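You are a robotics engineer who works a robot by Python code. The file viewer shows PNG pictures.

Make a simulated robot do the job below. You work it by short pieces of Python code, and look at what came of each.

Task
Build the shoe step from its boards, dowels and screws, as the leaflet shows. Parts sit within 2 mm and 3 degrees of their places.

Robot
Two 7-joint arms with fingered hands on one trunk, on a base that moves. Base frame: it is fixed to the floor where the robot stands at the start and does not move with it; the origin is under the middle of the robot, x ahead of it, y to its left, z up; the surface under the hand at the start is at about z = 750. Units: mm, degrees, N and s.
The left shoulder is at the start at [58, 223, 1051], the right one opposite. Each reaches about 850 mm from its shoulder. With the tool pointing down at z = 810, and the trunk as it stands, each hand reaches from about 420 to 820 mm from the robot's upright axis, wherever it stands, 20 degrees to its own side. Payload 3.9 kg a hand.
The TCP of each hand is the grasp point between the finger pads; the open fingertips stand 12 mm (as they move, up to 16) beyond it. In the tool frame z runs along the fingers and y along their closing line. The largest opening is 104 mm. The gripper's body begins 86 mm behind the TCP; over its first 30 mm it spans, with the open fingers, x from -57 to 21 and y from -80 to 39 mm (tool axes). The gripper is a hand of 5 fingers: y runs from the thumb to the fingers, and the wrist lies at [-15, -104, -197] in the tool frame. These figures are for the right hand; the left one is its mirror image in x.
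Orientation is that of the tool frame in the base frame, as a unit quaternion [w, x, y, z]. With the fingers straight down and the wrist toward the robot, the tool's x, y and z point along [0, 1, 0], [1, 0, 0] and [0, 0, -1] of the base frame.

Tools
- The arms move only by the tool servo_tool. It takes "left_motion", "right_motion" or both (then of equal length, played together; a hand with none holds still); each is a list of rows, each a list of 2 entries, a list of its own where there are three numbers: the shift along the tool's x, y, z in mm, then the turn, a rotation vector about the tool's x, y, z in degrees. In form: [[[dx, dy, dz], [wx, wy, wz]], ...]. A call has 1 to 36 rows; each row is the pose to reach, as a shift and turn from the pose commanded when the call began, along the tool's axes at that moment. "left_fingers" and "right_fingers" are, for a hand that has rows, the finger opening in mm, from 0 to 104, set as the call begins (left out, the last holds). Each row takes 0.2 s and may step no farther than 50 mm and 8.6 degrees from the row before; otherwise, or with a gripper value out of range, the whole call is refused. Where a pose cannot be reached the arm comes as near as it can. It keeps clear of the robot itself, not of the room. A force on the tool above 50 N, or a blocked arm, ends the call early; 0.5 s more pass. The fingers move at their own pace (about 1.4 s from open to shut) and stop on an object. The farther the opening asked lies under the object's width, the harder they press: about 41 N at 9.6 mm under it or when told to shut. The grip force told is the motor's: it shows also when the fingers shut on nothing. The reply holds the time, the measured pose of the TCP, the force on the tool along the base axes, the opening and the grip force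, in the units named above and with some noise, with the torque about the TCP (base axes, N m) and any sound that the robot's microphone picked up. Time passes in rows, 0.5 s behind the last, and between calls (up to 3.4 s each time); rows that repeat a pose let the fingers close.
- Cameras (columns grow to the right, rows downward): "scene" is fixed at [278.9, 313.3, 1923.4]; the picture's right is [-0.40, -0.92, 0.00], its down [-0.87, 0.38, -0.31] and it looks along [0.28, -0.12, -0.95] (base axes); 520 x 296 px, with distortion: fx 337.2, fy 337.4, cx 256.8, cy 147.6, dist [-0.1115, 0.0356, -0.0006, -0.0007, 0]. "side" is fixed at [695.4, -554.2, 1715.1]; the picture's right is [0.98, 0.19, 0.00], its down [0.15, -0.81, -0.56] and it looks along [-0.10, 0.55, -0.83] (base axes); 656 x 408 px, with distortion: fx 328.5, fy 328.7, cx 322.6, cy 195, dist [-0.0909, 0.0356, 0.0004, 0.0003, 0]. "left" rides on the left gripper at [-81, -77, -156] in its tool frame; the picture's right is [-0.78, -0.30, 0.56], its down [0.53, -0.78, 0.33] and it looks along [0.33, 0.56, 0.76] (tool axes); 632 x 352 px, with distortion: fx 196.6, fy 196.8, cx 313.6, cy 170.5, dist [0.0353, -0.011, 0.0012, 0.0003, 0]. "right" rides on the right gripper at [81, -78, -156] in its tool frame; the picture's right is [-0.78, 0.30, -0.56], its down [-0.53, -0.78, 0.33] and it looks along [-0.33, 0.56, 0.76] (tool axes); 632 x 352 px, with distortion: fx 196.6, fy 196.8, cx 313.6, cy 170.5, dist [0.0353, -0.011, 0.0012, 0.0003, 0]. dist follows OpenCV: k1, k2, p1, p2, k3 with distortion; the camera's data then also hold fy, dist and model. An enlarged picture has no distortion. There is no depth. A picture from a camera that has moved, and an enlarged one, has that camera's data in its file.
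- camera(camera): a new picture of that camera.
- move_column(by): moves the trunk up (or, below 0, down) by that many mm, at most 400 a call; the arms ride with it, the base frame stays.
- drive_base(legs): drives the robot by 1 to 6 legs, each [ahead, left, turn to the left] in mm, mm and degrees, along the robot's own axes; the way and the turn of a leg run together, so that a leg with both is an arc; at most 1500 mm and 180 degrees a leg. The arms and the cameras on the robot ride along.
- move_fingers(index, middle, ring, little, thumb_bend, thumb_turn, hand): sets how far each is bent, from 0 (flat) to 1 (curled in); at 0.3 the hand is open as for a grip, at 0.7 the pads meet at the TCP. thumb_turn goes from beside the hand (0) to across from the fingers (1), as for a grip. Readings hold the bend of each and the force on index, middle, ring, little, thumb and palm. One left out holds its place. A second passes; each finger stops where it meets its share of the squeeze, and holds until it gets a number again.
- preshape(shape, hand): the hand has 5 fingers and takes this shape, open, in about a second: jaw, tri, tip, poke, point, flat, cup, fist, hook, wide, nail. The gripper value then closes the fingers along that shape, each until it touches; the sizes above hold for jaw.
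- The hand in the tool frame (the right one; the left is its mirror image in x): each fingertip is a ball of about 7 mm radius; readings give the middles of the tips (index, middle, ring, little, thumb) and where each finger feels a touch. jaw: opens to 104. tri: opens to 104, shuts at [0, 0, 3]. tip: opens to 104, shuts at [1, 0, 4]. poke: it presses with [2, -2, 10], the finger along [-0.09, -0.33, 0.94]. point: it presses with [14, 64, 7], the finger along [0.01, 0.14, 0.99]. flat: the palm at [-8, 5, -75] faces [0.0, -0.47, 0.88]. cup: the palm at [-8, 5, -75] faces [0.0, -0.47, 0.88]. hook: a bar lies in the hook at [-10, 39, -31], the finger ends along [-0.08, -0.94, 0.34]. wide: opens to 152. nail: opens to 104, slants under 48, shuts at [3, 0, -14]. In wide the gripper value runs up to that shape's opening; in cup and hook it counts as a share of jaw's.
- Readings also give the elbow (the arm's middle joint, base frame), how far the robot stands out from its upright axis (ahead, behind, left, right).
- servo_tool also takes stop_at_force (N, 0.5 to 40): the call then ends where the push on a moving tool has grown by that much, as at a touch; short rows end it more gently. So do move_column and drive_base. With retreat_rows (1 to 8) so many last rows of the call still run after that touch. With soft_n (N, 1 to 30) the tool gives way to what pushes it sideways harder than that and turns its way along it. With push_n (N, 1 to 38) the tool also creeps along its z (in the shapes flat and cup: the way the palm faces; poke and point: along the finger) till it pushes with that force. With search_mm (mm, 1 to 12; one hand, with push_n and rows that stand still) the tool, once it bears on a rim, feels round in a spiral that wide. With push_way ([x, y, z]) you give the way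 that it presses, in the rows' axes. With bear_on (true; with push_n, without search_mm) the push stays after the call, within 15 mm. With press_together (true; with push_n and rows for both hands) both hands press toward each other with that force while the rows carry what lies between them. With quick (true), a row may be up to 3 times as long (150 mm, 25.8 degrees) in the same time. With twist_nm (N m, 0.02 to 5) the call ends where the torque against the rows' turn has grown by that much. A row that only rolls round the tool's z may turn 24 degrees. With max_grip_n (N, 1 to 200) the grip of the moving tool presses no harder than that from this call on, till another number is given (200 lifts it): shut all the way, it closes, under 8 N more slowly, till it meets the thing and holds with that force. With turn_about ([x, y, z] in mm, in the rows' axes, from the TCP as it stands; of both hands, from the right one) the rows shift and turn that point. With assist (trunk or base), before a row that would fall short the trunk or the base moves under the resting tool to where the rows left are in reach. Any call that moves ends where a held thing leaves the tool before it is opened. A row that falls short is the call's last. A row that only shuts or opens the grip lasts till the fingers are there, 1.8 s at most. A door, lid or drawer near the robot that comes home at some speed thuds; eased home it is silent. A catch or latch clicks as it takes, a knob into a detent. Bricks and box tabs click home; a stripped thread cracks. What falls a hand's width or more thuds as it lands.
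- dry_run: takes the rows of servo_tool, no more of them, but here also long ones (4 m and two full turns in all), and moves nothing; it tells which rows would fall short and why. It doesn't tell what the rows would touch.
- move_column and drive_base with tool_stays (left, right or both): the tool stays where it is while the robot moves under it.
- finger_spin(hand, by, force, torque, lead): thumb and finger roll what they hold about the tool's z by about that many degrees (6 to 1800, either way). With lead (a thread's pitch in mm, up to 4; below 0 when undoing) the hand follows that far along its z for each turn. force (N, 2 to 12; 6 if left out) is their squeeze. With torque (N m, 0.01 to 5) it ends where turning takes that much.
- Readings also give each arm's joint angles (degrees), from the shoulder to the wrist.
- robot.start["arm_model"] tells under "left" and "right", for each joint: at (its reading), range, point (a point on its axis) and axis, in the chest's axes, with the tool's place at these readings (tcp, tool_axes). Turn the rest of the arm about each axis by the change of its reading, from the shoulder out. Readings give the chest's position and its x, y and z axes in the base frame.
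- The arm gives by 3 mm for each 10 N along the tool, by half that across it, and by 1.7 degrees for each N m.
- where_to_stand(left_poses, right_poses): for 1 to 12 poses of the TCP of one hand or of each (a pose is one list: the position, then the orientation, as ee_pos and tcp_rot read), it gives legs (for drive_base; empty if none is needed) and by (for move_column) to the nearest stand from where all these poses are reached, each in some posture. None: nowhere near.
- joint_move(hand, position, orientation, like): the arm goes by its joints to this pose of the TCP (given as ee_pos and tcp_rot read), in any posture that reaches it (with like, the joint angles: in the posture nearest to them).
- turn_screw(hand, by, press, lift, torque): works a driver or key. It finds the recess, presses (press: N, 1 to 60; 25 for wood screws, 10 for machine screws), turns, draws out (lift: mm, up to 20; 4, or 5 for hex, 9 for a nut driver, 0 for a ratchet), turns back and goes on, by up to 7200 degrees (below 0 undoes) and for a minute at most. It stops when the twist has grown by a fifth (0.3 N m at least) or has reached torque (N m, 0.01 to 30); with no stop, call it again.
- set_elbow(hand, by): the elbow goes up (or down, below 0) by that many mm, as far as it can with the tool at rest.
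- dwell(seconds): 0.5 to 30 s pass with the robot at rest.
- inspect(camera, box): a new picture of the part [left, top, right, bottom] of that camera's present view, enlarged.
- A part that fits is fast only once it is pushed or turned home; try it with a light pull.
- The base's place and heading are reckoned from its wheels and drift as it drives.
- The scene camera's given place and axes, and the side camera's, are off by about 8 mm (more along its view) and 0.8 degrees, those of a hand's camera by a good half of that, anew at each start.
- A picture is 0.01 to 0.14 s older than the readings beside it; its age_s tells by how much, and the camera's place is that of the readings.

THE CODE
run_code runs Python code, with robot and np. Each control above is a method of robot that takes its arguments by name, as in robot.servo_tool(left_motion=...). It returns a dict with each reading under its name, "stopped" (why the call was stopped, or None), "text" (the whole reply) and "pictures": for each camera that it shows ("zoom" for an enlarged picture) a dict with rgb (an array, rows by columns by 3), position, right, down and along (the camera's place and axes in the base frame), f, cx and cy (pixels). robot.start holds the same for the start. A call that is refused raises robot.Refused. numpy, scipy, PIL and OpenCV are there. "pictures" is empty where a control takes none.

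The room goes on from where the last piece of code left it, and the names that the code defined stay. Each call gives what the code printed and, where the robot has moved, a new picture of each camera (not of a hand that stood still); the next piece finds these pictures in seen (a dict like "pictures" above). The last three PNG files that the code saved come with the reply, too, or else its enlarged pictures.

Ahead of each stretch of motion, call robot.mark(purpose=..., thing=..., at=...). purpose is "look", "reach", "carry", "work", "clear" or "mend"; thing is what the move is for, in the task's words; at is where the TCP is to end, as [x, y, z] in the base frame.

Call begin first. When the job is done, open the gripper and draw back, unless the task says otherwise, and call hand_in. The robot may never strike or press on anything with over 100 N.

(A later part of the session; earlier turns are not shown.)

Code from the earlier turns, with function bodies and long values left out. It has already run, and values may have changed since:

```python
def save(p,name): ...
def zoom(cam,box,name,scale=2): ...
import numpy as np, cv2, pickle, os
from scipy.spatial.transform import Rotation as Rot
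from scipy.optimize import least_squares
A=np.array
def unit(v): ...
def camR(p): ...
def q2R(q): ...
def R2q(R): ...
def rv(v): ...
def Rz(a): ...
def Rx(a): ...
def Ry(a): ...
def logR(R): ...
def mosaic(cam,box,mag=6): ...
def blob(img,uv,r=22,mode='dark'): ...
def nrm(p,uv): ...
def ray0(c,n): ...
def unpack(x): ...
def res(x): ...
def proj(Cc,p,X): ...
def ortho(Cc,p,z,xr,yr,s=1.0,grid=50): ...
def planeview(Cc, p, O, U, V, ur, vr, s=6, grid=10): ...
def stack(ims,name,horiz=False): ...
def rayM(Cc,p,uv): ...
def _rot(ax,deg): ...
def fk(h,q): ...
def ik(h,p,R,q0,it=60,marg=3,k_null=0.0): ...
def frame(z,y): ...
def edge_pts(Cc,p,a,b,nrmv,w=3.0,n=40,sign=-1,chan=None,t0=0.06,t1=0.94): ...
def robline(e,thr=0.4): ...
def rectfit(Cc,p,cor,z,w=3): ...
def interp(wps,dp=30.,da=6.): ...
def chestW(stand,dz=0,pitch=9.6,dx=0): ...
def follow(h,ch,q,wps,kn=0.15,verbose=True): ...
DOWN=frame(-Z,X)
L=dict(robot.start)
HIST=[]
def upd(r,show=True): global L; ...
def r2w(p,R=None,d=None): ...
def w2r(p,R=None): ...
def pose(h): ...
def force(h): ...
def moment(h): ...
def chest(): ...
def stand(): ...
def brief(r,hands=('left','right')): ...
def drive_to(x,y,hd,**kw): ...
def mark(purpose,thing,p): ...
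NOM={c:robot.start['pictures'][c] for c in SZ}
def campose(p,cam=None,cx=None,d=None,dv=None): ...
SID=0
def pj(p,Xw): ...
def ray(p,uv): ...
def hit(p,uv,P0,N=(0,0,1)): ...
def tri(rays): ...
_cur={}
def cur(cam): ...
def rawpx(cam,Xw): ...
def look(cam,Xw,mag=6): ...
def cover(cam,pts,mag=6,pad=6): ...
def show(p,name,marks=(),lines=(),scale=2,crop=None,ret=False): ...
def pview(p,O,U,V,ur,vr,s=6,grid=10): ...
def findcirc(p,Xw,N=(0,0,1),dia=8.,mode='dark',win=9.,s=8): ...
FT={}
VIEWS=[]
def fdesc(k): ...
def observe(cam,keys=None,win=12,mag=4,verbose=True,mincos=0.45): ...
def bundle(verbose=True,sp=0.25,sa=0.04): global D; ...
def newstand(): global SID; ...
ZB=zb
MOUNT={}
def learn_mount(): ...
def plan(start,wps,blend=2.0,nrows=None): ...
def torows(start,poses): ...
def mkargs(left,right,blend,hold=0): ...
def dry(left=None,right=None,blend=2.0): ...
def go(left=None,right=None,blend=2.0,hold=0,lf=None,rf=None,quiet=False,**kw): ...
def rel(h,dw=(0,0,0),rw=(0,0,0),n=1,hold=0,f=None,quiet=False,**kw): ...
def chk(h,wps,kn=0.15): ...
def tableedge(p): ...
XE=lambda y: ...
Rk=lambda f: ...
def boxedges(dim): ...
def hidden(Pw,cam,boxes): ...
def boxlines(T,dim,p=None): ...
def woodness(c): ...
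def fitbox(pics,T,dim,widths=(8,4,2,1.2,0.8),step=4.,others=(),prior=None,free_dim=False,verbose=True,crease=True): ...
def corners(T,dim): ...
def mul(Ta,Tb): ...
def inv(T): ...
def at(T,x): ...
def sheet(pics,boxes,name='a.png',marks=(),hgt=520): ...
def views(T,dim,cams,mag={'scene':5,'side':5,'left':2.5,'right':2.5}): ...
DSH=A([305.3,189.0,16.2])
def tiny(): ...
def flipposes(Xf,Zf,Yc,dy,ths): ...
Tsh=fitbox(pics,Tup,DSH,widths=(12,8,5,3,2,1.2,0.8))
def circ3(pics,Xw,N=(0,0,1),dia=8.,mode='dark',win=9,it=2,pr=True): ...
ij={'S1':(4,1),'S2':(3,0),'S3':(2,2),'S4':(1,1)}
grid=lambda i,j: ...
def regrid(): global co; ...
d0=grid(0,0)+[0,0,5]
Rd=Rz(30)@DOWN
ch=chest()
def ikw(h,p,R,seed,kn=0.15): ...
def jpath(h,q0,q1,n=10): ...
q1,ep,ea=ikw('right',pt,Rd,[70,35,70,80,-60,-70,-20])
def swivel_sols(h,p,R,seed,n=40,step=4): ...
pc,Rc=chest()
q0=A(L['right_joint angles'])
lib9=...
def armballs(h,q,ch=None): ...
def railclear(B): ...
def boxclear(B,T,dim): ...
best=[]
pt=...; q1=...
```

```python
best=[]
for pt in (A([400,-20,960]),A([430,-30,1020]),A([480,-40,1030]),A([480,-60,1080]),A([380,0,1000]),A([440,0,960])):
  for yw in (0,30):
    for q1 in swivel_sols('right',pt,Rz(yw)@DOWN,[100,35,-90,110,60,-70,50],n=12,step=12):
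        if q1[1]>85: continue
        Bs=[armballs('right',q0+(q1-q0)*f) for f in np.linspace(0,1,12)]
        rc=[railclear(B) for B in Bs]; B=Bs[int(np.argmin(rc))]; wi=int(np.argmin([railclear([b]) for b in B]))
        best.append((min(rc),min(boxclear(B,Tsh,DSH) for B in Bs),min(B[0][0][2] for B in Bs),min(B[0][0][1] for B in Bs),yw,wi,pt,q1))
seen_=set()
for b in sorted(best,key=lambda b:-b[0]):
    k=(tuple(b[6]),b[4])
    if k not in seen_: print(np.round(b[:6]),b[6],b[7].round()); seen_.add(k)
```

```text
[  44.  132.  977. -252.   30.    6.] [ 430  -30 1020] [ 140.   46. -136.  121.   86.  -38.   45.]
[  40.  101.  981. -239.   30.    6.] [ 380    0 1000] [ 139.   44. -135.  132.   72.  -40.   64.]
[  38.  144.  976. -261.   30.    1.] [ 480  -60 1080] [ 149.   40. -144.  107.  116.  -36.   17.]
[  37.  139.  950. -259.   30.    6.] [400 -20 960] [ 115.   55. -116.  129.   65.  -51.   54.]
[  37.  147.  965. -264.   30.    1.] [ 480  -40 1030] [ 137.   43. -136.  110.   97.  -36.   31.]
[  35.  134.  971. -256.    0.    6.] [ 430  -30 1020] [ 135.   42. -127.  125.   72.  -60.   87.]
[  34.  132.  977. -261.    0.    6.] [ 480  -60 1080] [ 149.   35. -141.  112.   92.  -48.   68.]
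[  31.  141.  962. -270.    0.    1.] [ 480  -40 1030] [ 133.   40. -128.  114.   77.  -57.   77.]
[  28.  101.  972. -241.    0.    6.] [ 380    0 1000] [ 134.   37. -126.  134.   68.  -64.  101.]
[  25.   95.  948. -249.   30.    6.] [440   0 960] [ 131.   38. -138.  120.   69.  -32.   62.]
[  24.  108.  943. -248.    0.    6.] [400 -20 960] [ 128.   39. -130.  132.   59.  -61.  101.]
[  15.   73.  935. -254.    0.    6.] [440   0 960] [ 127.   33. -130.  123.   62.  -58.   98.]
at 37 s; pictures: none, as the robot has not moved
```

```python
def jmove(h,p,R,like):
    pr,Rr=w2r(p,R); return upd(robot.joint_move(hand=h,position=[float(v) for v in pr],orientation=R2q(Rr),like=[float(v) for v in like]))
jmove('right',A([480,-40,1030]),Rd,[137,43,-136,110,97,-36,31])
w=[(d0+[-15,5,75],Rd),(d0+[0,0,30],Rd,20)]
r=dry(right=w)
if 'fall short' not in r['text']:
    pl,Rl=pose('left')
    go(left=[(pl,Rl)],right=w,lf=0,rf=18)
    print(L['right_fingertips'],L['left_fingertips'],L['left_finger forces'])
    observe('right',win=10,mag=5,mincos=0.25); bundle(); learn_mount(); regrid()
    p,R=pose('right')
    stack([show(look(c,p,m),None,marks=list(at((p,R),L['right_fingertips']))+[grid(0,0)+[0,0,5]],scale=1.4) for c,m in(('right',4),('side',6))],'a.png')
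```

```text
t=42.7 stopped=None | 
  L [475.2 171.8 899.8] z [ 0.99  0.11 -0.02] y [ 0.1  -0.99 -0.12] F [ 0.4  0.4 -1. ] M [-0.    0.01 -0.01] gap 21.0 grip 0.1 q [ 12  24 -41 118 -16 -29 -55]
  R [ 481.4  -40.6 1029.2] z [ 0.    0.01 -1.  ] y [0.87 0.5  0.01] F [-0.3  0.1 -0.2] M [-0.02  0.02  0.02] gap 104.0 grip 0.0 q [ 134   46 -130  110   94  -40   32]
rows 9 every row is in reach
right fingertips at the last pose, as now bent (base frame): [[571.0, -287.0, 838.0], [511.0, -305.0, 888.0], [510.0, -322.0, 896.0], [512.0, -333.0, 903.0], [454.0, -305.0, 839.0]]
t=44.8 stopped=None | left joints allow a turn about the tool's z of: [110.0, -60.0] | right joints allow a turn about the tool's z of: [0.0, 0.0]
  L [478.3 171.4 900.5] z [ 0.99  0.11 -0.02] y [ 0.1  -0.99 -0.12] F [ 1.  -0.1  3.1] M [ 0.15  0.03 -0.02] gap 9.0 grip 40.6 q [ 12  24 -42 118 -16 -29 -55]
  R [583.4 -97.1 841.6] z [-0. -0. -1.] y [ 0.87  0.5  -0.  ] F [-0.3  1.   0.5] M [0.01 0.01 0.04] gap 15.0 grip 0.1 q [  98   41 -121   79   93  -27   10]
[[-0.2, 14.9, 4.1], [-9.1, -4.3, -46.7], [-25.2, -6.4, -55.2], [-36.0, -7.5, -62.3], [-0.7, -17.7, 2.5]] [[-6.2, 12.9, 3.5], [9.4, 11.5, 3.1], [27.1, 10.3, 0.1], [42.1, 9.5, -12.0], [-0.9, -11.6, 2.2]] [20.6, 11.0, 6.5, 0.0, 38.3, 0.0]
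    A1 [-2.23 -1.86  0.  ] d7.9 e0.05;    A2 [-1.86 -1.77  0.  ] d7.4 e0.03;    A3 [-1.45 -1.65  0.  ] d8.0 e0.03;    A4 [-1.36 -1.06  0.  ] d8.0 e0.03;    A5 [-1.32 -0.82  0.  ] d8.0 e0.03;    B1 [-0.47 -0.43  0.  ] d8.0 e0.17;    B2 [-0.47 -0.39  0.  ] d7.4 e0.04;    B4 [-0.77 -0.28  0.  ] d8.1 e0.03;
cost 76.7 ZB 765.57 +-0.73 D [-1.52 -3.33 -0.2 ]
  scene [ -1.74  -4.   -19.15   0.36  -0.19   0.81] +- [0.77 0.76 1.35 0.02 0.03 0.07]
  side [-2.38  2.33  8.08  0.22 -0.21  0.05] +- [0.99 0.69 1.07 0.01 0.05 0.06]
  left [ 0.13 -0.82  0.16 -0.08 -0.17 -0.38] +- [0.42 0.43 0.93 0.05 0.03 0.05]
  right [-3.61 -4.83 10.91 -0.05 -0.15  0.72] +- [0.52 0.42 0.97 0.05 0.04 0.06]
   scene 1 4.4 22 rms 0.09 max 0.25 
   side 1 4.4 21 rms 0.06 max 0.14 
   left 1 7.8 4 rms 0.07 max 0.14 [ 0.14  0.06 -0.3   0.01  0.01  0.  ]
   left 1 17.1 3 rms 0.01 max 0.02 [-0.02  0.06  0.05 -0.01 -0.01  0.01]
   right 2 27.2 14 rms 0.02 max 0.07 [-0.19  0.18  0.24 -0.05  0.   -0.  ]
   right 2 44.8 8 rms 0.04 max 0.08 [ 0.2  -0.15 -0.19  0.08  0.02  0.01]
at 45 s; pictures: scene, right, left, side, a.png
```

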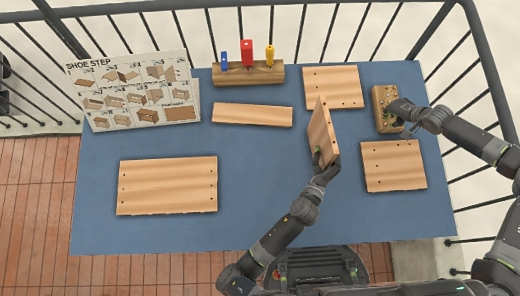

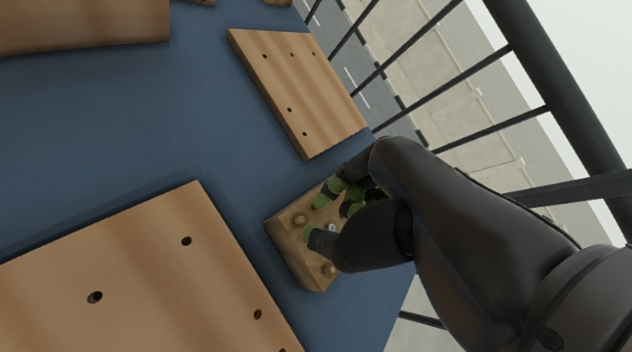

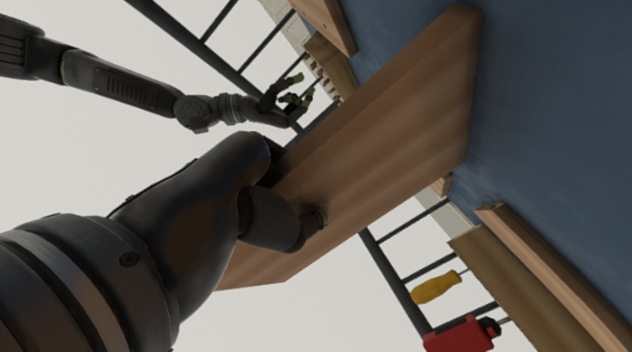

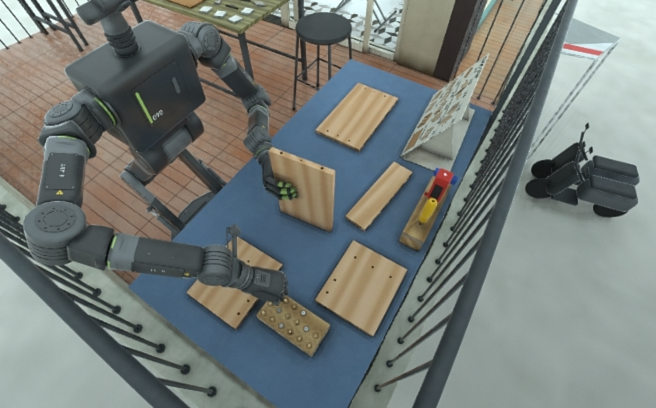

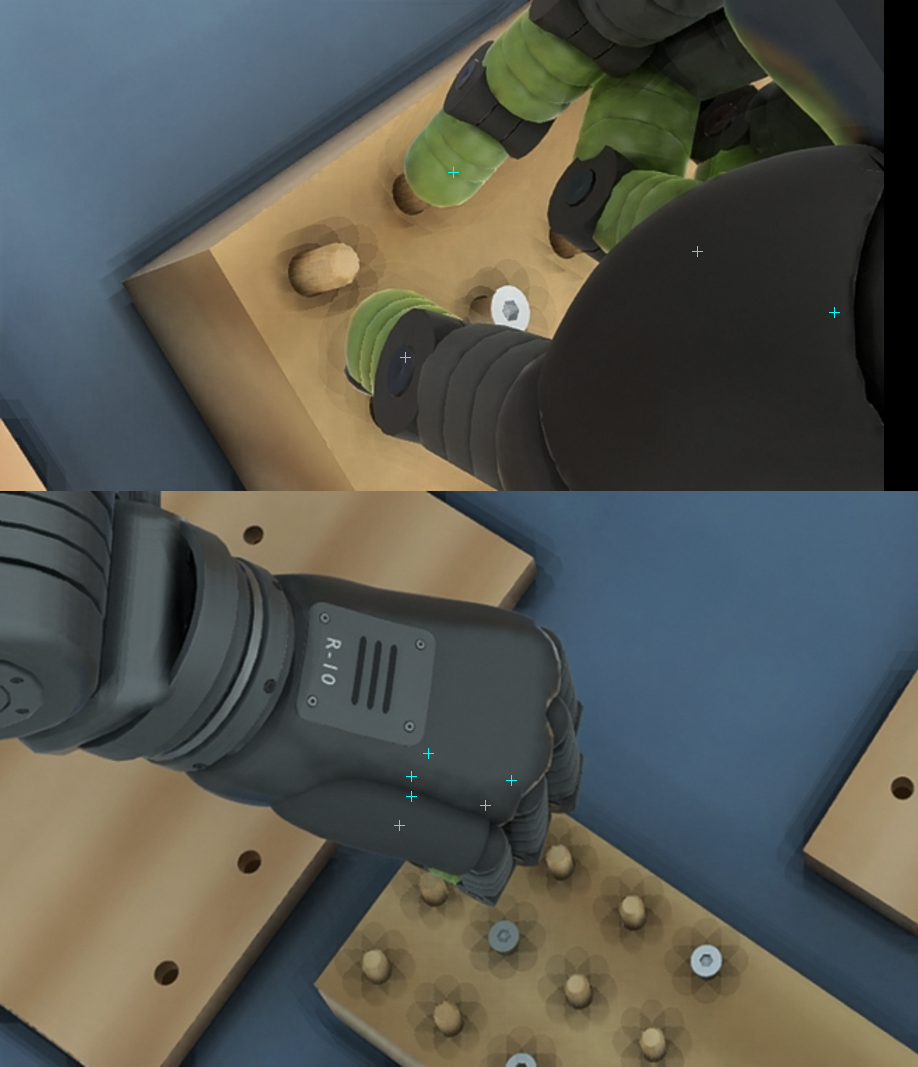

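```python
ZB_=ZB; ZT=ZB-16.0
d0=grid(0,0)+[0,0,5]; print(d0)
pg=d0+[0,0,-5.5]-Rd@A([0,-0.5,3.3])
go(right=[(pg,Rd,14)],blend=1.5)
p,R=pose('right'); print('err',p-pg)
i1=show(look('right',p,5),None,marks=list(at((p,R),L['right_fingertips']))+[d0],scale=1.4)
if np.abs(p-pg).max()<1.6:
    rel('right',f=0,max_grip_n=20); print(L['right_fingertips'],L['right_finger forces'])
    mark('carry','dowel',pg+[0,0,40])
    rel('right',(0,0,36),n=4); print(L['right_fingertips'],L['right_finger forces'])
p,R=pose('right')
z=look('right',p+R[:,2]*10,6)
stack([i1,show(z,None,marks=list(at((p,R),L['right_fingertips']))+[at((p,R),[0,0,-2.2]),at((p,R),[0,0,27.8])],scale=1.4)],'a.png')
```

```text
[586.17 -95.46 809.63]
t=46.1 stopped=None | right joints allow a turn about the tool's z of: [0.0, 0.0]
  R [588.1 -92.9 808.1] z [ 0. -0. -1.] y [ 0.86  0.5  -0.  ] F [-0.8 -0.3  3.2] M [ 0.03 -0.02  0.02] gap 15.9 grip 0.1 q [  93   39 -121   75   93  -24    8]
err [1.53 2.33 0.67]
at 46 s; pictures: scene, right, side, a.png
```

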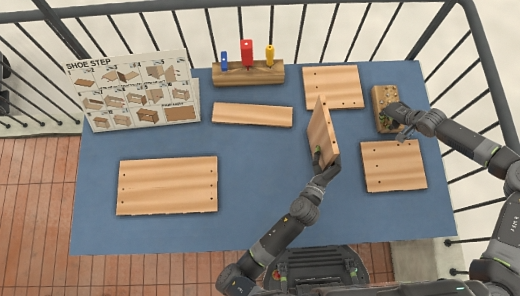

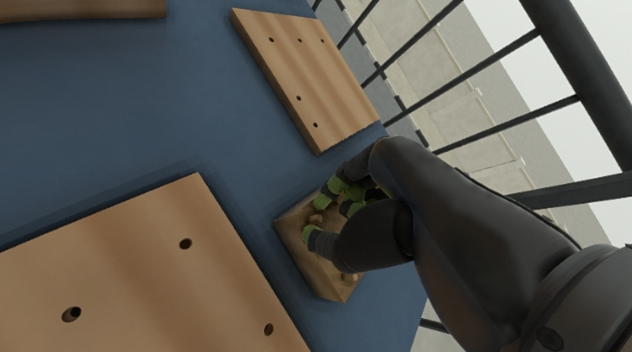

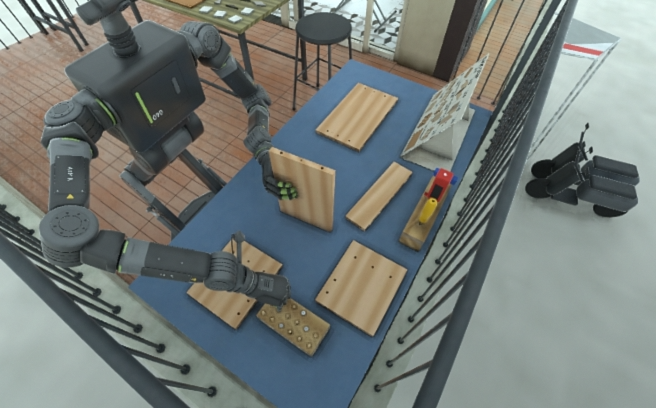

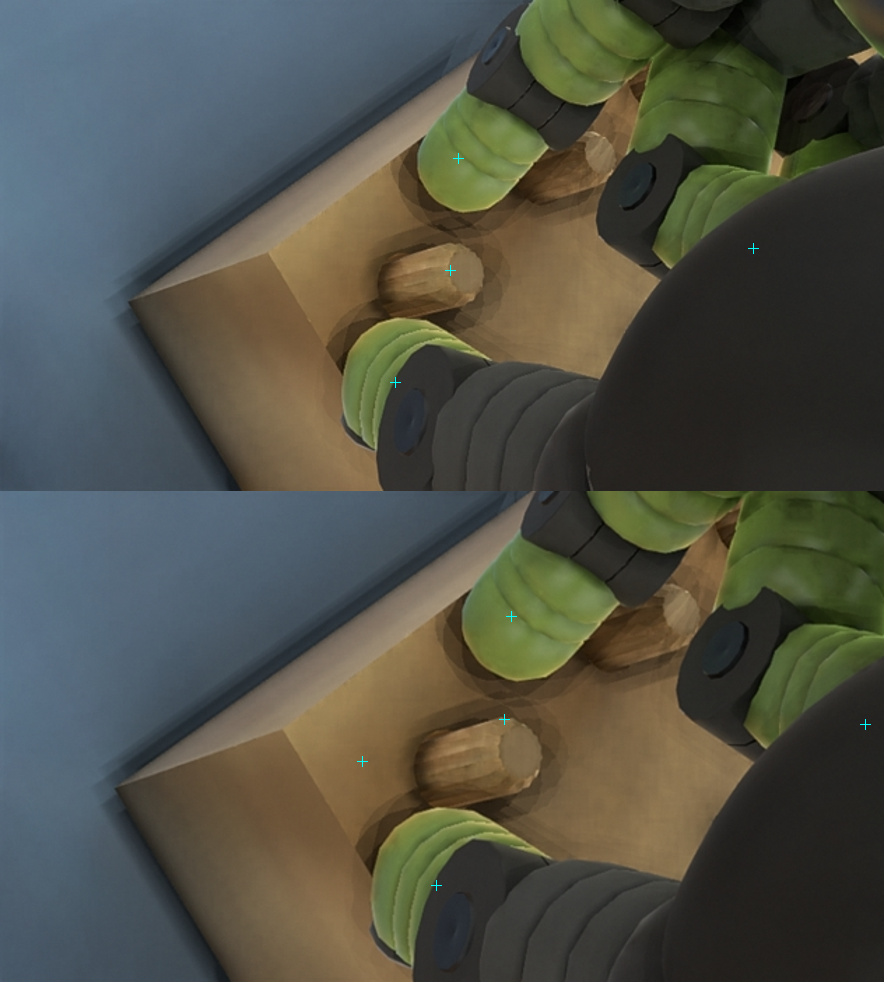

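```python
r=robot.camera(camera='right'); print(r.keys(), r['text']); c=r['pictures']['right']; c0=_cur[('right',L['time_s'])]
print(c['position'],c0['position'],seen['right']['position'],logR(camR(c)@camR(c0).T))
Rt=q2R(L['right_tcp_rot']); print(Rt.T@(c0['position']-A(L['right_ee_pos'])))
for h in MOUNT: print(h,[logR(m@MOUNT[h][0].T) for m in MOUNT[h]])
for k,v in _cur.items():
    hh=[x for x in HIST if x.get('time_s')==k[1]]
    if hh: x=hh[-1]; print(k,q2R(x[k[0]+'_tcp_rot']).T@(v['position']-A(x[k[0]+'_ee_pos'])))
print(L['right_fingertips'],L['right_finger forces'],L.get('right_touch'))
tiny()
```

```text
dict_keys(['stopped', 'text', 'taken', 'pictures']) taken
[ 429.6 -226.8  964.4] [ 429.6 -226.8  964.4] [ 429.6 -226.8  964.4] [0. 0. 0.]
[  80.62  -77.21 -156.5 ]
left [array([0., 0., 0.]), array([0.06, 0.21, 0.17]), array([ 0.11, -0.03,  0.12]), array([0.13, 0.05, 0.25])]
right [array([0., 0., 0.]), array([-0.03,  0.01, -0.02]), array([ 0.2 , -0.16, -0.01])]
('left', 4.4) [ -81.23  -78.3  -155.53]
('right', 4.4) [  81.54  -78.08 -155.83]
('left', 7.8) [ -80.96  -78.36 -155.17]
('left', 17.1) [ -81.33  -76.99 -155.02]
('left', 19.4) [ -83.29  -78.19 -157.35]
('left', 22.9) [ -79.45  -76.   -156.87]
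('left', 24.7) [ -79.84  -77.77 -154.5 ]
('right', 27.2) [  82.85  -78.17 -156.33]
('left', 27.2) [ -81.14  -78.2  -157.94]
('left', 30.7) [ -80.53  -78.69 -156.27]
('right', 30.7) [  83.31  -77.69 -156.73]
('left', 33.0) [ -80.8   -77.7  -155.35]
('right', 35.9) [  81.57  -77.45 -156.03]
('right', 44.8) [  83.39  -76.09 -154.89]
('right', 46.1) [  80.62  -77.21 -156.5 ]
[[-0.2, 14.2, 3.6], [-9.1, -4.3, -46.7], [-25.2, -6.4, -55.2], [-36.0, -7.5, -62.3], [-0.7, -17.7, 2.5]] [3.5, 0.0, 0.0, 0.0, 0.1, 0.1] [[3.2, 16.1, 12.0], None, None, None, None]
at 46 s; pictures: none, as the robot has not moved
```

```python
lib10=r'''
MS={'left':[],'right':[]}
MNOM={'left':A([-81,-77,-156.]),'right':A([81,-78,-156.])}
def addmount(h,c,x):
    Rt=q2R(x[h+'_tcp_rot']); MS[h].append((camR(c).T@(A(x[h+'_ee_pos'])-c['position']),camR(c).T@Rt))
def mount(h):
    Rm=Rot.from_matrix(A([m[1] for m in MS[h]])).mean().as_matrix(); t=np.mean([m[0] for m in MS[h]],0)
    tt=np.clip(-Rm.T@t,MNOM[h]-0.45,MNOM[h]+0.45); return -Rm@tt,Rm
def cur(cam):
    if cam in('scene','side'): return dict(NOM[cam],cam=cam)
    key=(cam,L['time_s'])
    if key not in _cur:
        c=dict(robot.camera(camera=cam)['pictures'][cam],cam=cam); c.pop('rgb'); _cur[key]=c; addmount(cam,c,L)
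    return dict(_cur[key],sid=SID)
def pose(h):
    c=cur(h); t,Rm=mount(h); R=camR(c); return r2w(c['position']+R@t,R@Rm)
def learn_mount(): pass
'''
open('lib10.py','w').write(lib10); exec(lib10)
for h in MS: addmount(h,NOM[h],robot.start)
for k,v in _cur.items():
    hh=[x for x in HIST if x.get('time_s')==k[1]]
    if hh: addmount(k[0],v,hh[-1])
for h in MS: t,Rm=mount(h); print(h,-Rm.T@t,Rm.T.T.round(3))
observe('right',win=10,mag=5,mincos=0.25); bundle(); regrid()
p,R=pose('right'); d0=grid(0,0)+[0,0,5]; print(p,d0,FT['S4'])
z=look('right',d0,6); f=findcirc(z,d0,dia=5.6,mode='bright'); print(f)
show(z,'a.png',marks=[d0,d0-[0,0,15],grid(1,0)+[0,0,5]],scale=2)
```

```text
left [ -80.91  -77.45 -155.79] [[-0.78 -0.3   0.56]
 [ 0.54 -0.78  0.33]
 [ 0.34  0.56  0.76]]
right [  81.45  -77.55 -155.83] [[-0.78  0.29 -0.56]
 [-0.54 -0.78  0.33]
 [-0.34  0.56  0.76]]
    A1 [ 1.51 -0.75  0.  ] d8.0 e0.05;    A2 [ 1.47 -0.78  0.  ] d7.5 e0.03;    A3 [ 1.43 -0.78  0.  ] d8.0 e0.03;    A4 [ 1.73 -0.76  0.  ] d8.1 e0.03;    A5 [ 1.99 -0.85  0.  ] d8.1 e0.03;    B1 [ 1.   -1.22  0.  ] d7.6 e0.25;    B2 [ 0.84 -1.21  0.  ] d7.4 e0.04;    B4 [ 1.33 -1.82  0.  ] d8.1 e0.03;
cost 90.6 ZB 765.11 +-0.70 D [-1.94 -3.04 -0.2 ]
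  scene [ -1.99  -4.27 -17.77   0.37  -0.19   0.84] +- [0.77 0.75 1.31 0.02 0.03 0.07]
  side [-2.06  2.67  9.13  0.22 -0.2   0.08] +- [0.96 0.66 1.04 0.01 0.05 0.06]
  left [ 0.36 -0.97  1.   -0.06 -0.17 -0.36] +- [0.41 0.41 0.9  0.05 0.03 0.05]
  right [-4.29 -5.13 11.8  -0.03 -0.12  0.76] +- [0.53 0.41 0.92 0.04 0.04 0.06]
   side 1 4.4 21 rms 0.06 max 0.15 
   left 1 7.8 4 rms 0.07 max 0.14 [ 0.13  0.08 -0.3   0.01  0.   -0.  ]
   left 1 17.1 3 rms 0.01 max 0.02 [ 0.    0.06  0.03 -0.01 -0.01  0.01]
   right 2 27.2 14 rms 0.02 max 0.05 [-0.09  0.07  0.31 -0.05  0.02 -0.01]
   right 2 44.8 8 rms 0.04 max 0.08 [ 0.76 -0.1  -0.13  0.06  0.04 -0.02]
   right 2 46.1 8 rms 0.06 max 0.13 [-0.85  0.04 -0.01  0.04 -0.04  0.07]
[588.41 -93.23 808.78] [586.47 -95.02 809.14] [ 615.79 -125.75  804.17]
(array([293.57, 175.1 ]), array([583.17, -92.58, 809.14]), np.float64(5.896998244492265), 0.4351876316859456, 49.857994079589844)
at 46 s; pictures: a.png
```

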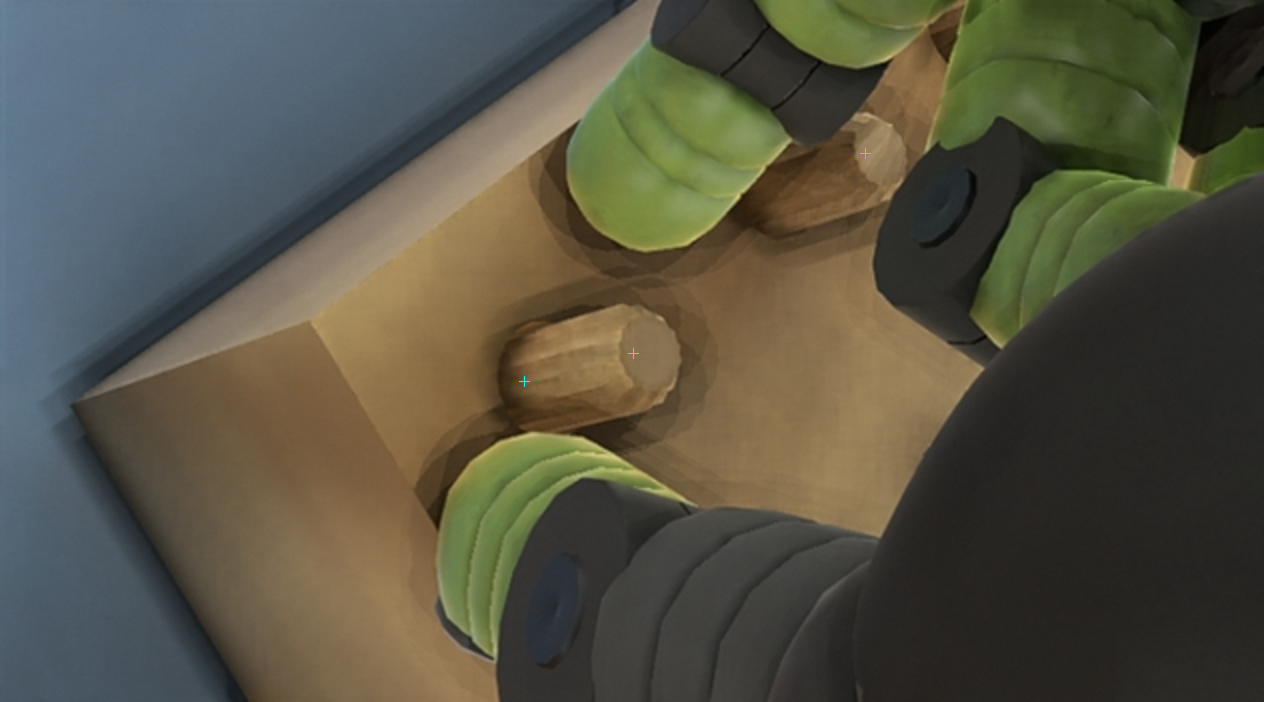

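```python
lib11=r'''
def getdv(cam,t):
    for v in VIEWS[::-1]:
        if v['cam']==cam and v.get('t')==t and 'dv' in v: return v['dv']
    return None
_campose0=campose if '_campose0' not in globals() else _campose0
def campose(p,cam=None,cx=None,d=None,dv=None):
    if cx is None and dv is None and p.get('t') is not None: dv=getdv(cam or p['cam'],p['t'])
    return _campose0(p,cam,cx,d,dv)
def cur(cam):
    if cam in('scene','side'): return dict(NOM[cam],cam=cam)
    key=(cam,L['time_s'])
    if key not in _cur:
        c=dict(robot.camera(camera=cam)['pictures'][cam],cam=cam); c.pop('rgb'); _cur[key]=c; addmount(cam,c,L)
    return dict(_cur[key],sid=SID,t=L['time_s'])
_look0=look if '_look0' not in globals() else _look0
_cover0=cover if '_cover0' not in globals() else _cover0
def look(cam,Xw,mag=6):
    z=_look0(cam,Xw,mag); return None if z is None else dict(z,t=L['time_s'])
def cover(cam,pts,mag=6,pad=6): return dict(_cover0(cam,pts,mag,pad),t=L['time_s'])
def pose(h,raw=False):
    c=cur(h); t,Rm=mount(h); R=camR(c); p=A(c['position'],float); dv=None if raw else getdv(h,L['time_s'])
    if dv is not None: p=p+R@dv[:3]; R=R@rv(dv[3:])
    return r2w(p+R@t,R@Rm)
'''
open('lib11.py','w').write(lib11); exec(lib11)
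bundle(verbose=2,sp=0.7,sa=0.08); regrid()
p,R=pose('right'); d0=grid(0,0)+[0,0,5]; print(p,pose('right',True)[0],d0,at(inv((p,R)),d0),FT['S4'])
z=look('right',d0,6)
show(z,'a.png',marks=[d0,d0-[0,0,15],grid(1,0)+[0,0,5]]+list(at((p,R),L['right_fingertips'])),scale=2)
print(HIST[-1]['robot x, y, heading'],[ (h.get('robot x, y, heading'),h.get('chest position')) for h in HIST[-8:]])
```

```text
cost 69.7 ZB 766.40 +-1.30 D [-2.05 -3.16 -0.2 ]
  scene [ -1.27  -3.42 -18.73   0.37  -0.2    0.8 ] +- [1.08 1.14 1.86 0.02 0.04 0.1 ]
  side [-2.9   1.69  8.86  0.22 -0.22  0.04] +- [1.59 1.23 1.35 0.01 0.06 0.09]
  left [-0.05 -0.31 -0.55 -0.08 -0.18 -0.38] +- [0.76 0.75 1.59 0.07 0.05 0.08]
  right [-4.03 -4.78 10.41 -0.   -0.14  0.74] +- [0.82 0.77 1.68 0.07 0.06 0.09]
   side 0 0 17 rms 0.06 max 0.13 
   left 0 0 10 rms 0.03 max 0.06 [-0.02 -0.23  0.01 -0.    0.01  0.  ]
   right 0 0 14 rms 0.03 max 0.07 [ 0.15 -0.08 -0.52 -0.01 -0.   -0.06]
   left 1 4.4 15 rms 0.02 max 0.05 [-0.19  0.01  0.62 -0.02 -0.01 -0.02]
   right 1 4.4 11 rms 0.02 max 0.07 [-0.25 -0.06  0.46 -0.05 -0.02  0.04]
   scene 1 4.4 22 rms 0.09 max 0.25 
   side 1 4.4 21 rms 0.06 max 0.15 
   left 1 7.8 4 rms 0.02 max 0.04 [ 0.23  0.01 -0.85  0.02 -0.01 -0.01]
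   left 1 17.1 3 rms 0.01 max 0.02 [-0.02  0.19  0.15 -0.01 -0.01  0.  ]
   right 2 27.2 14 rms 0.02 max 0.04 [ 0.07  0.2   0.51 -0.06  0.03 -0.02]
   right 2 44.8 8 rms 0.04 max 0.10 [ 0.75 -0.28 -0.19  0.06  0.03 -0.02]
   right 2 46.1 8 rms 0.04 max 0.09 [-0.98  0.   -0.03  0.06 -0.05  0.1 ]
[587.61 -92.55 808.18] [588.29 -93.34 808.78] [585.39 -95.18 810.41] [-1.17 -3.25 -2.23] [ 614.72 -125.87  805.43]
[31.3, 124.9, -21.0] [([31.2, 124.9, -21.0], [17.3, 132.2, 1160.3]), ([31.3, 124.9, -21.0], [17.8, 132.3, 1160.3]), ([31.3, 124.9, -21.0], [18.3, 130.2, 1160.2]), ([31.3, 124.9, -21.0], [18.5, 130.1, 1160.2]), ([31.3, 124.9, -21.0], [18.5, 130.1, 1160.2]), ([31.3, 124.9, -21.0], [18.7, 130.2, 1160.4]), ([31.3, 124.9, -21.0], [19.5, 129.7, 1161.8]), ([31.3, 124.9, -21.0], [19.3, 129.9, 1161.8])]
at 46 s; pictures: a.png
```

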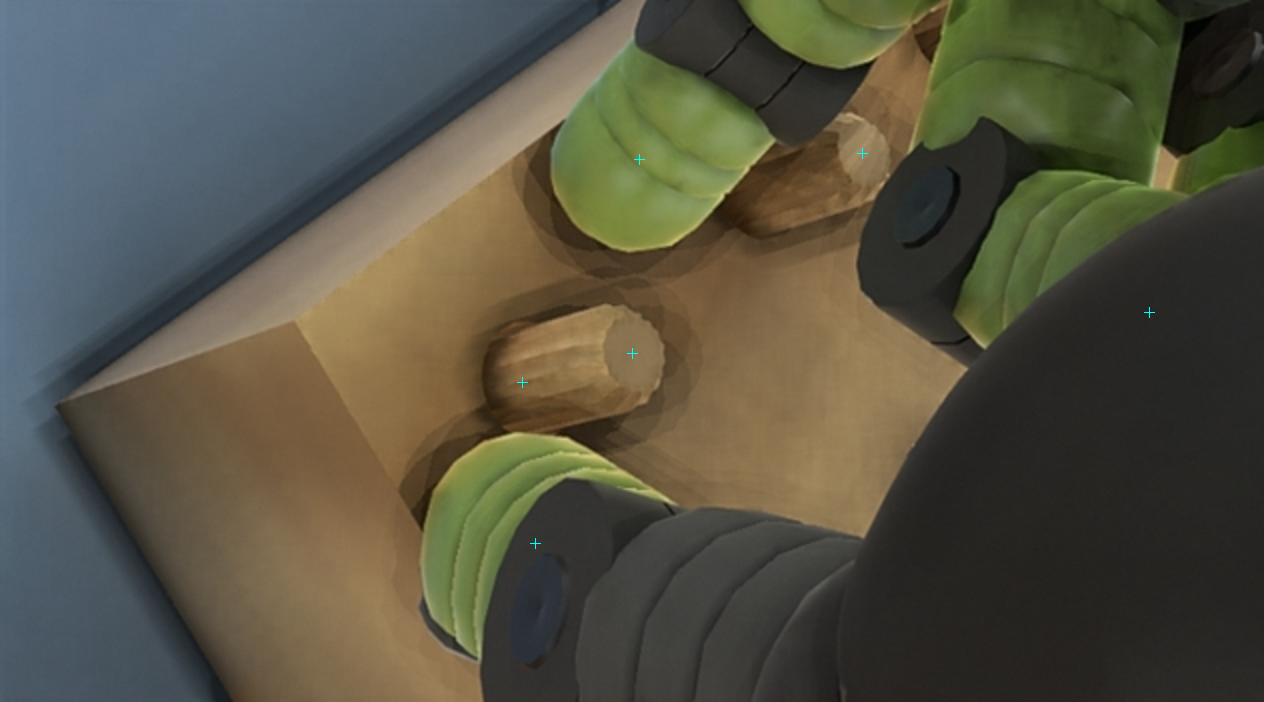

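```python
rel('right',R@A([-1.0,-2.3,-1.6]),n=1,hold=1)
rel('right',f=0,max_grip_n=20); print(L['right_fingertips'],L['right_finger forces'])
mark('carry','dowel',p+[0,0,40])
rel('right',(0,0,36),n=4); print(L['right_fingertips'],L['right_finger forces'],L['right_touch'])
p,R=pose('right')
z=look('right',p+R[:,2]*10,6)
show(z,'a.png',marks=list(at((p,R),L['right_fingertips']))+[at((p,R),[0,-0.8,-1.2]),at((p,R),[0,-0.8,28.8])],scale=2)
```

```text
t=46.8 stopped=None | right joints allow a turn about the tool's z of: [0.0, 0.0]
  R [584.6 -96.1 808.8] z [-0. -0. -1.] y [ 0.86  0.5  -0.  ] F [ 0.2 -0.2  2.7] M [ 0.05 -0.02 -0.03] gap 17.5 grip 0.0 q [  93   39 -121   76   92  -24    9]
t=47.9 stopped=None | right joints allow a turn about the tool's z of: [0.0, 0.0]
  R [584.7 -96.  808.6] z [-0. -0. -1.] y [ 0.86  0.5  -0.  ] F [1.5 1.3 1.4] M [ 0.02 -0.02 -0.01] gap 2.1 grip 17.6 q [  93   39 -121   76   92  -24    9]
[[0.6, 7.2, 4.1], [-8.5, -4.8, -49.8], [-24.0, -6.4, -58.7], [-36.6, -8.0, -64.5], [-0.9, -8.7, 2.6]] [20.4, 0.0, 0.1, 0.0, 18.0, 0.0]
t=49.3 stopped=None | right joints allow a turn about the tool's z of: [0.0, 0.0]
  R [585.9 -95.8 843.5] z [-0.   -0.01 -1.  ] y [ 0.87  0.5  -0.  ] F [ 0.3  1.  -0.2] M [ 0.    0.   -0.02] gap 1.3 grip 20.0 q [  98   41 -121   79   94  -27    9]
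[[3.5, -7.7, -2.2], [-9.0, -1.7, -58.8], [-24.5, -3.5, -66.6], [-36.1, -5.2, -70.8], [-5.9, 3.4, -3.1]] [0.0, 0.0, 0.0, 0.0, 0.1, 0.1] [[-0.5, 3.5, 4.9], None, None, None, [-1.1, -4.2, 2.9]]
at 49 s; pictures: scene, right, side, a.png
```

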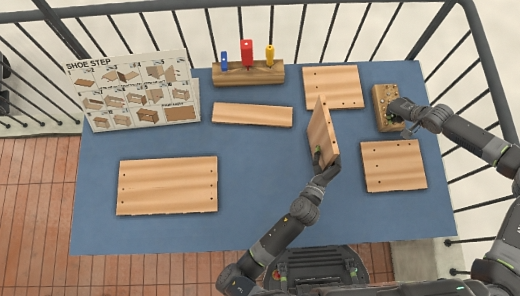

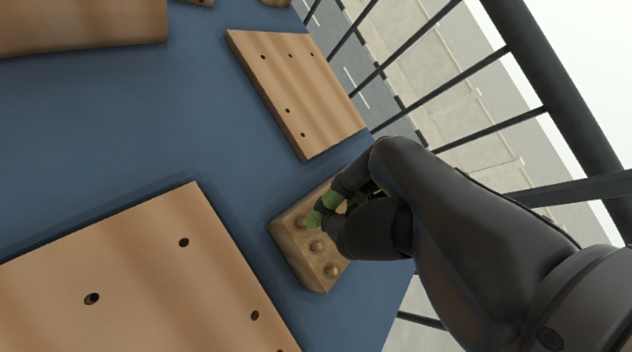

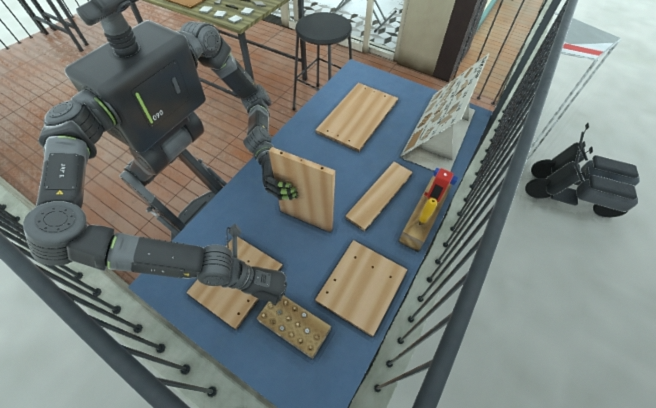

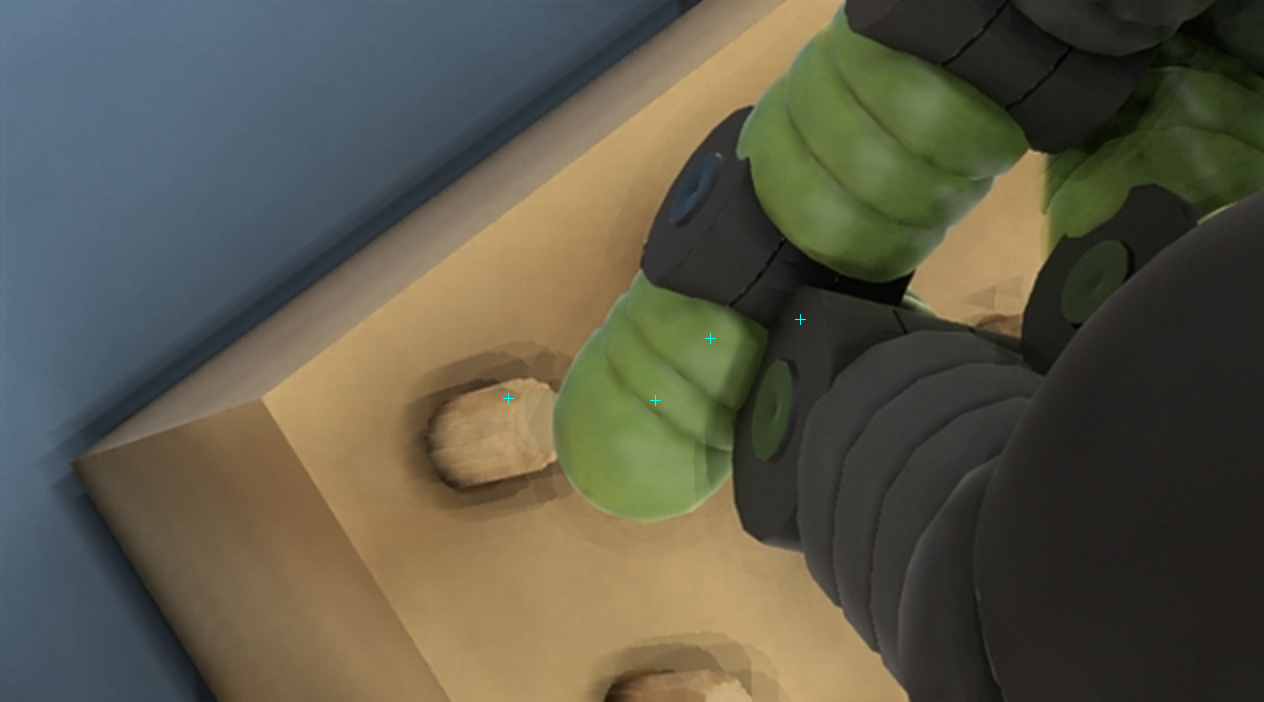

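```python
lib12=r'''
def localize(cam,keys=None,win=9,mag=4,mincos=0.3,sp=0.7,sa=0.08,verbose=True):
    n0=len(VIEWS); observe(cam,keys,win=win,mag=mag,verbose=False,mincos=mincos)
    if len(VIEWS)==n0: print('no features'); return None
    v=VIEWS[-1]; Pt=A([FT[k] for k in v['obs']]); nn_=A(list(v['obs'].values()))
    def rs(x):
        t,R=_campose0(v,dv=x); q=(Pt-t)@R; return np.concatenate([((q[:,:2]/q[:,2:]-nn_)*q[:,2:]/0.1).ravel(),x/A([sp]*3+[sa]*3)])
    so=least_squares(rs,np.zeros(6),loss='soft_l1',f_scale=2); v['dv']=so.x; r=rs(so.x)[:-6]*0.1
    if verbose: print('  loc',cam,list(v['obs']),'dv',so.x,'rms %.2f max %.2f'%(r.std(),np.abs(r).max()))
    return so.x
'''
open('lib12.py','w').write(lib12); exec(lib12)
localize('right')
d0=grid(0,0)+[0,0,5]
pg=d0-Rd@A([-0.2,-0.7,-1.0])
mark('mend','dowel',pg)
go(right=[(pg+[0,0,20],Rd,5),(pg,Rd,8)],rf=18,blend=1,hold=1)
localize('right'); p,R=pose('right'); print('dowel in tool',at(inv((p,R)),d0),L['right_fingertips'],L['right_finger forces'])
show(look('right',p,6),'a.png',marks=list(at((p,R),L['right_fingertips']))+[d0],scale=2)
```

```text
loc right ['A1', 'A2', 'A3', 'A4', 'A5', 'B1', 'B2', 'B4'] dv [-0.43 -0.55 -0.06  0.09 -0.04 -0.  ] rms 0.04 max 0.12
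t=51.0 stopped=None | right joints allow a turn about the tool's z of: [0.0, 0.0]
  R [585.1 -94.4 809.9] z [-0.  0. -1.] y [ 0.86  0.5  -0.  ] F [ 0.5 -0.7 -0.6] M [0.01 0.03 0.01] gap 18.0 grip 0.0 q [  93   40 -120   76   93  -24    8]
  loc right ['A1', 'A2', 'A3', 'A4', 'A5', 'B1', 'B2', 'B4'] dv [ 1.06 -0.29 -0.01  0.1   0.08  0.09] rms 0.04 max 0.08
dowel in tool [-0.11 -1.03  0.4 ] [[0.3, 16.5, 4.6], [-9.4, -4.1, -48.3], [-25.1, -7.2, -54.7], [-36.4, -7.8, -62.3], [-0.6, -17.3, 3.3]] [0.0, 0.1, 0.1, 0.1, 0.1, 0.0]
at 51 s; pictures: scene, right, side, a.png
```

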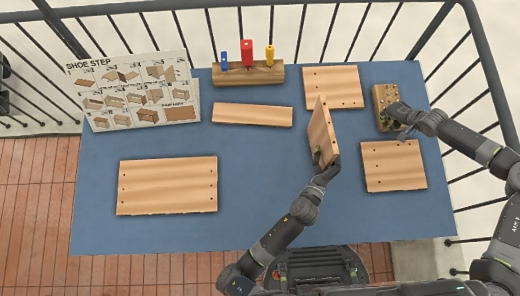

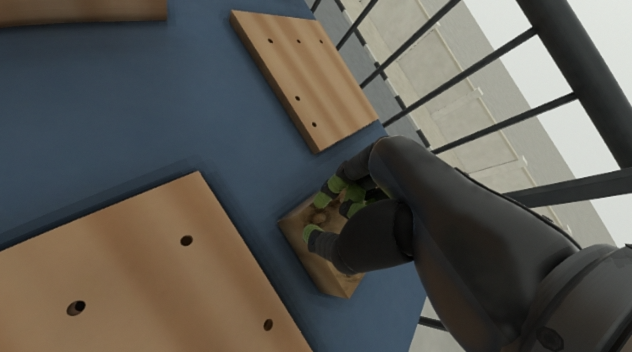

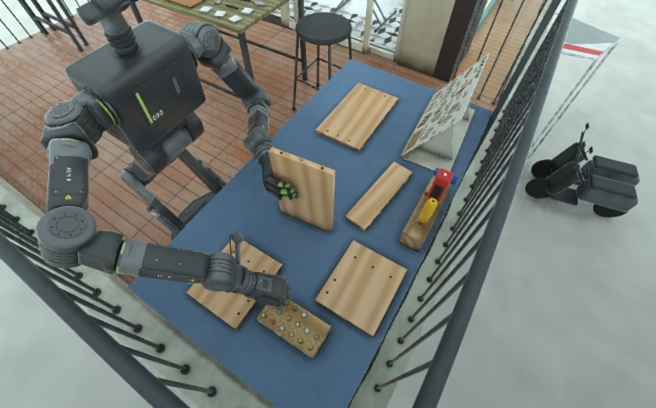

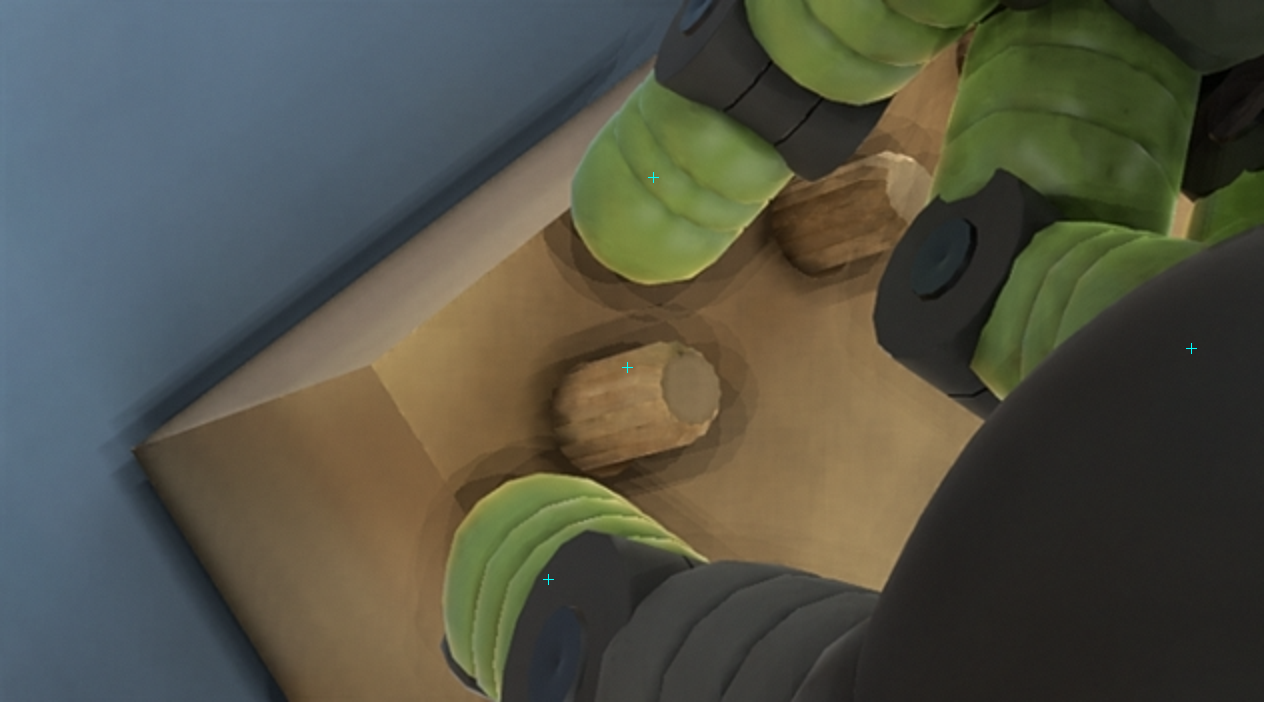

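```python
pb=[cover(c,[grid(0,0),grid(5,0),grid(0,2),grid(5,2)],6,pad=8) for c in('scene','side')]
for k in ('S1','S2','S3','S4'):
    for p_ in pb:
        f=findcirc(p_,FT[k],dia=10,mode='screw',win=16); print(k,p_['cam'],None if f is None else (f[1]-FT[k],np.round(f[2:],2)))
stack([show(p_,None,marks=[grid(i,j)+[0,0,5*((i,j) not in ij.values())] for i in range(6) for j in range(3)],scale=600/p_['rgb'].shape[0]) for p_ in pb],'a.png')
```

```text
S1 scene (array([ 4.52, -2.8 ,  0.  ]), array([10.01,  0.05, 62.  ]))
S1 side (array([ 4.52, -2.9 ,  0.  ]), array([10.04,  0.02, 67.39]))
S2 scene (array([ 4.35, -3.58,  0.  ]), array([10.05,  0.04, 66.26]))
S2 side (array([ 4.29, -3.59,  0.  ]), array([10.09,  0.03, 67.4 ]))
S3 scene (array([-6.11,  1.89,  0.  ]), array([10.12,  0.55,  4.54]))
S3 side (array([ 5.3 , -4.12,  0.  ]), array([10.03,  0.03, 61.88]))
S4 scene (array([3.86, 9.97, 0.  ]), array([10.8 ,  0.4 ,  5.25]))
S4 side (array([ 4.66, -4.48,  0.  ]), array([10.01,  0.06, 27.63]))
at 51 s; pictures: a.png
```

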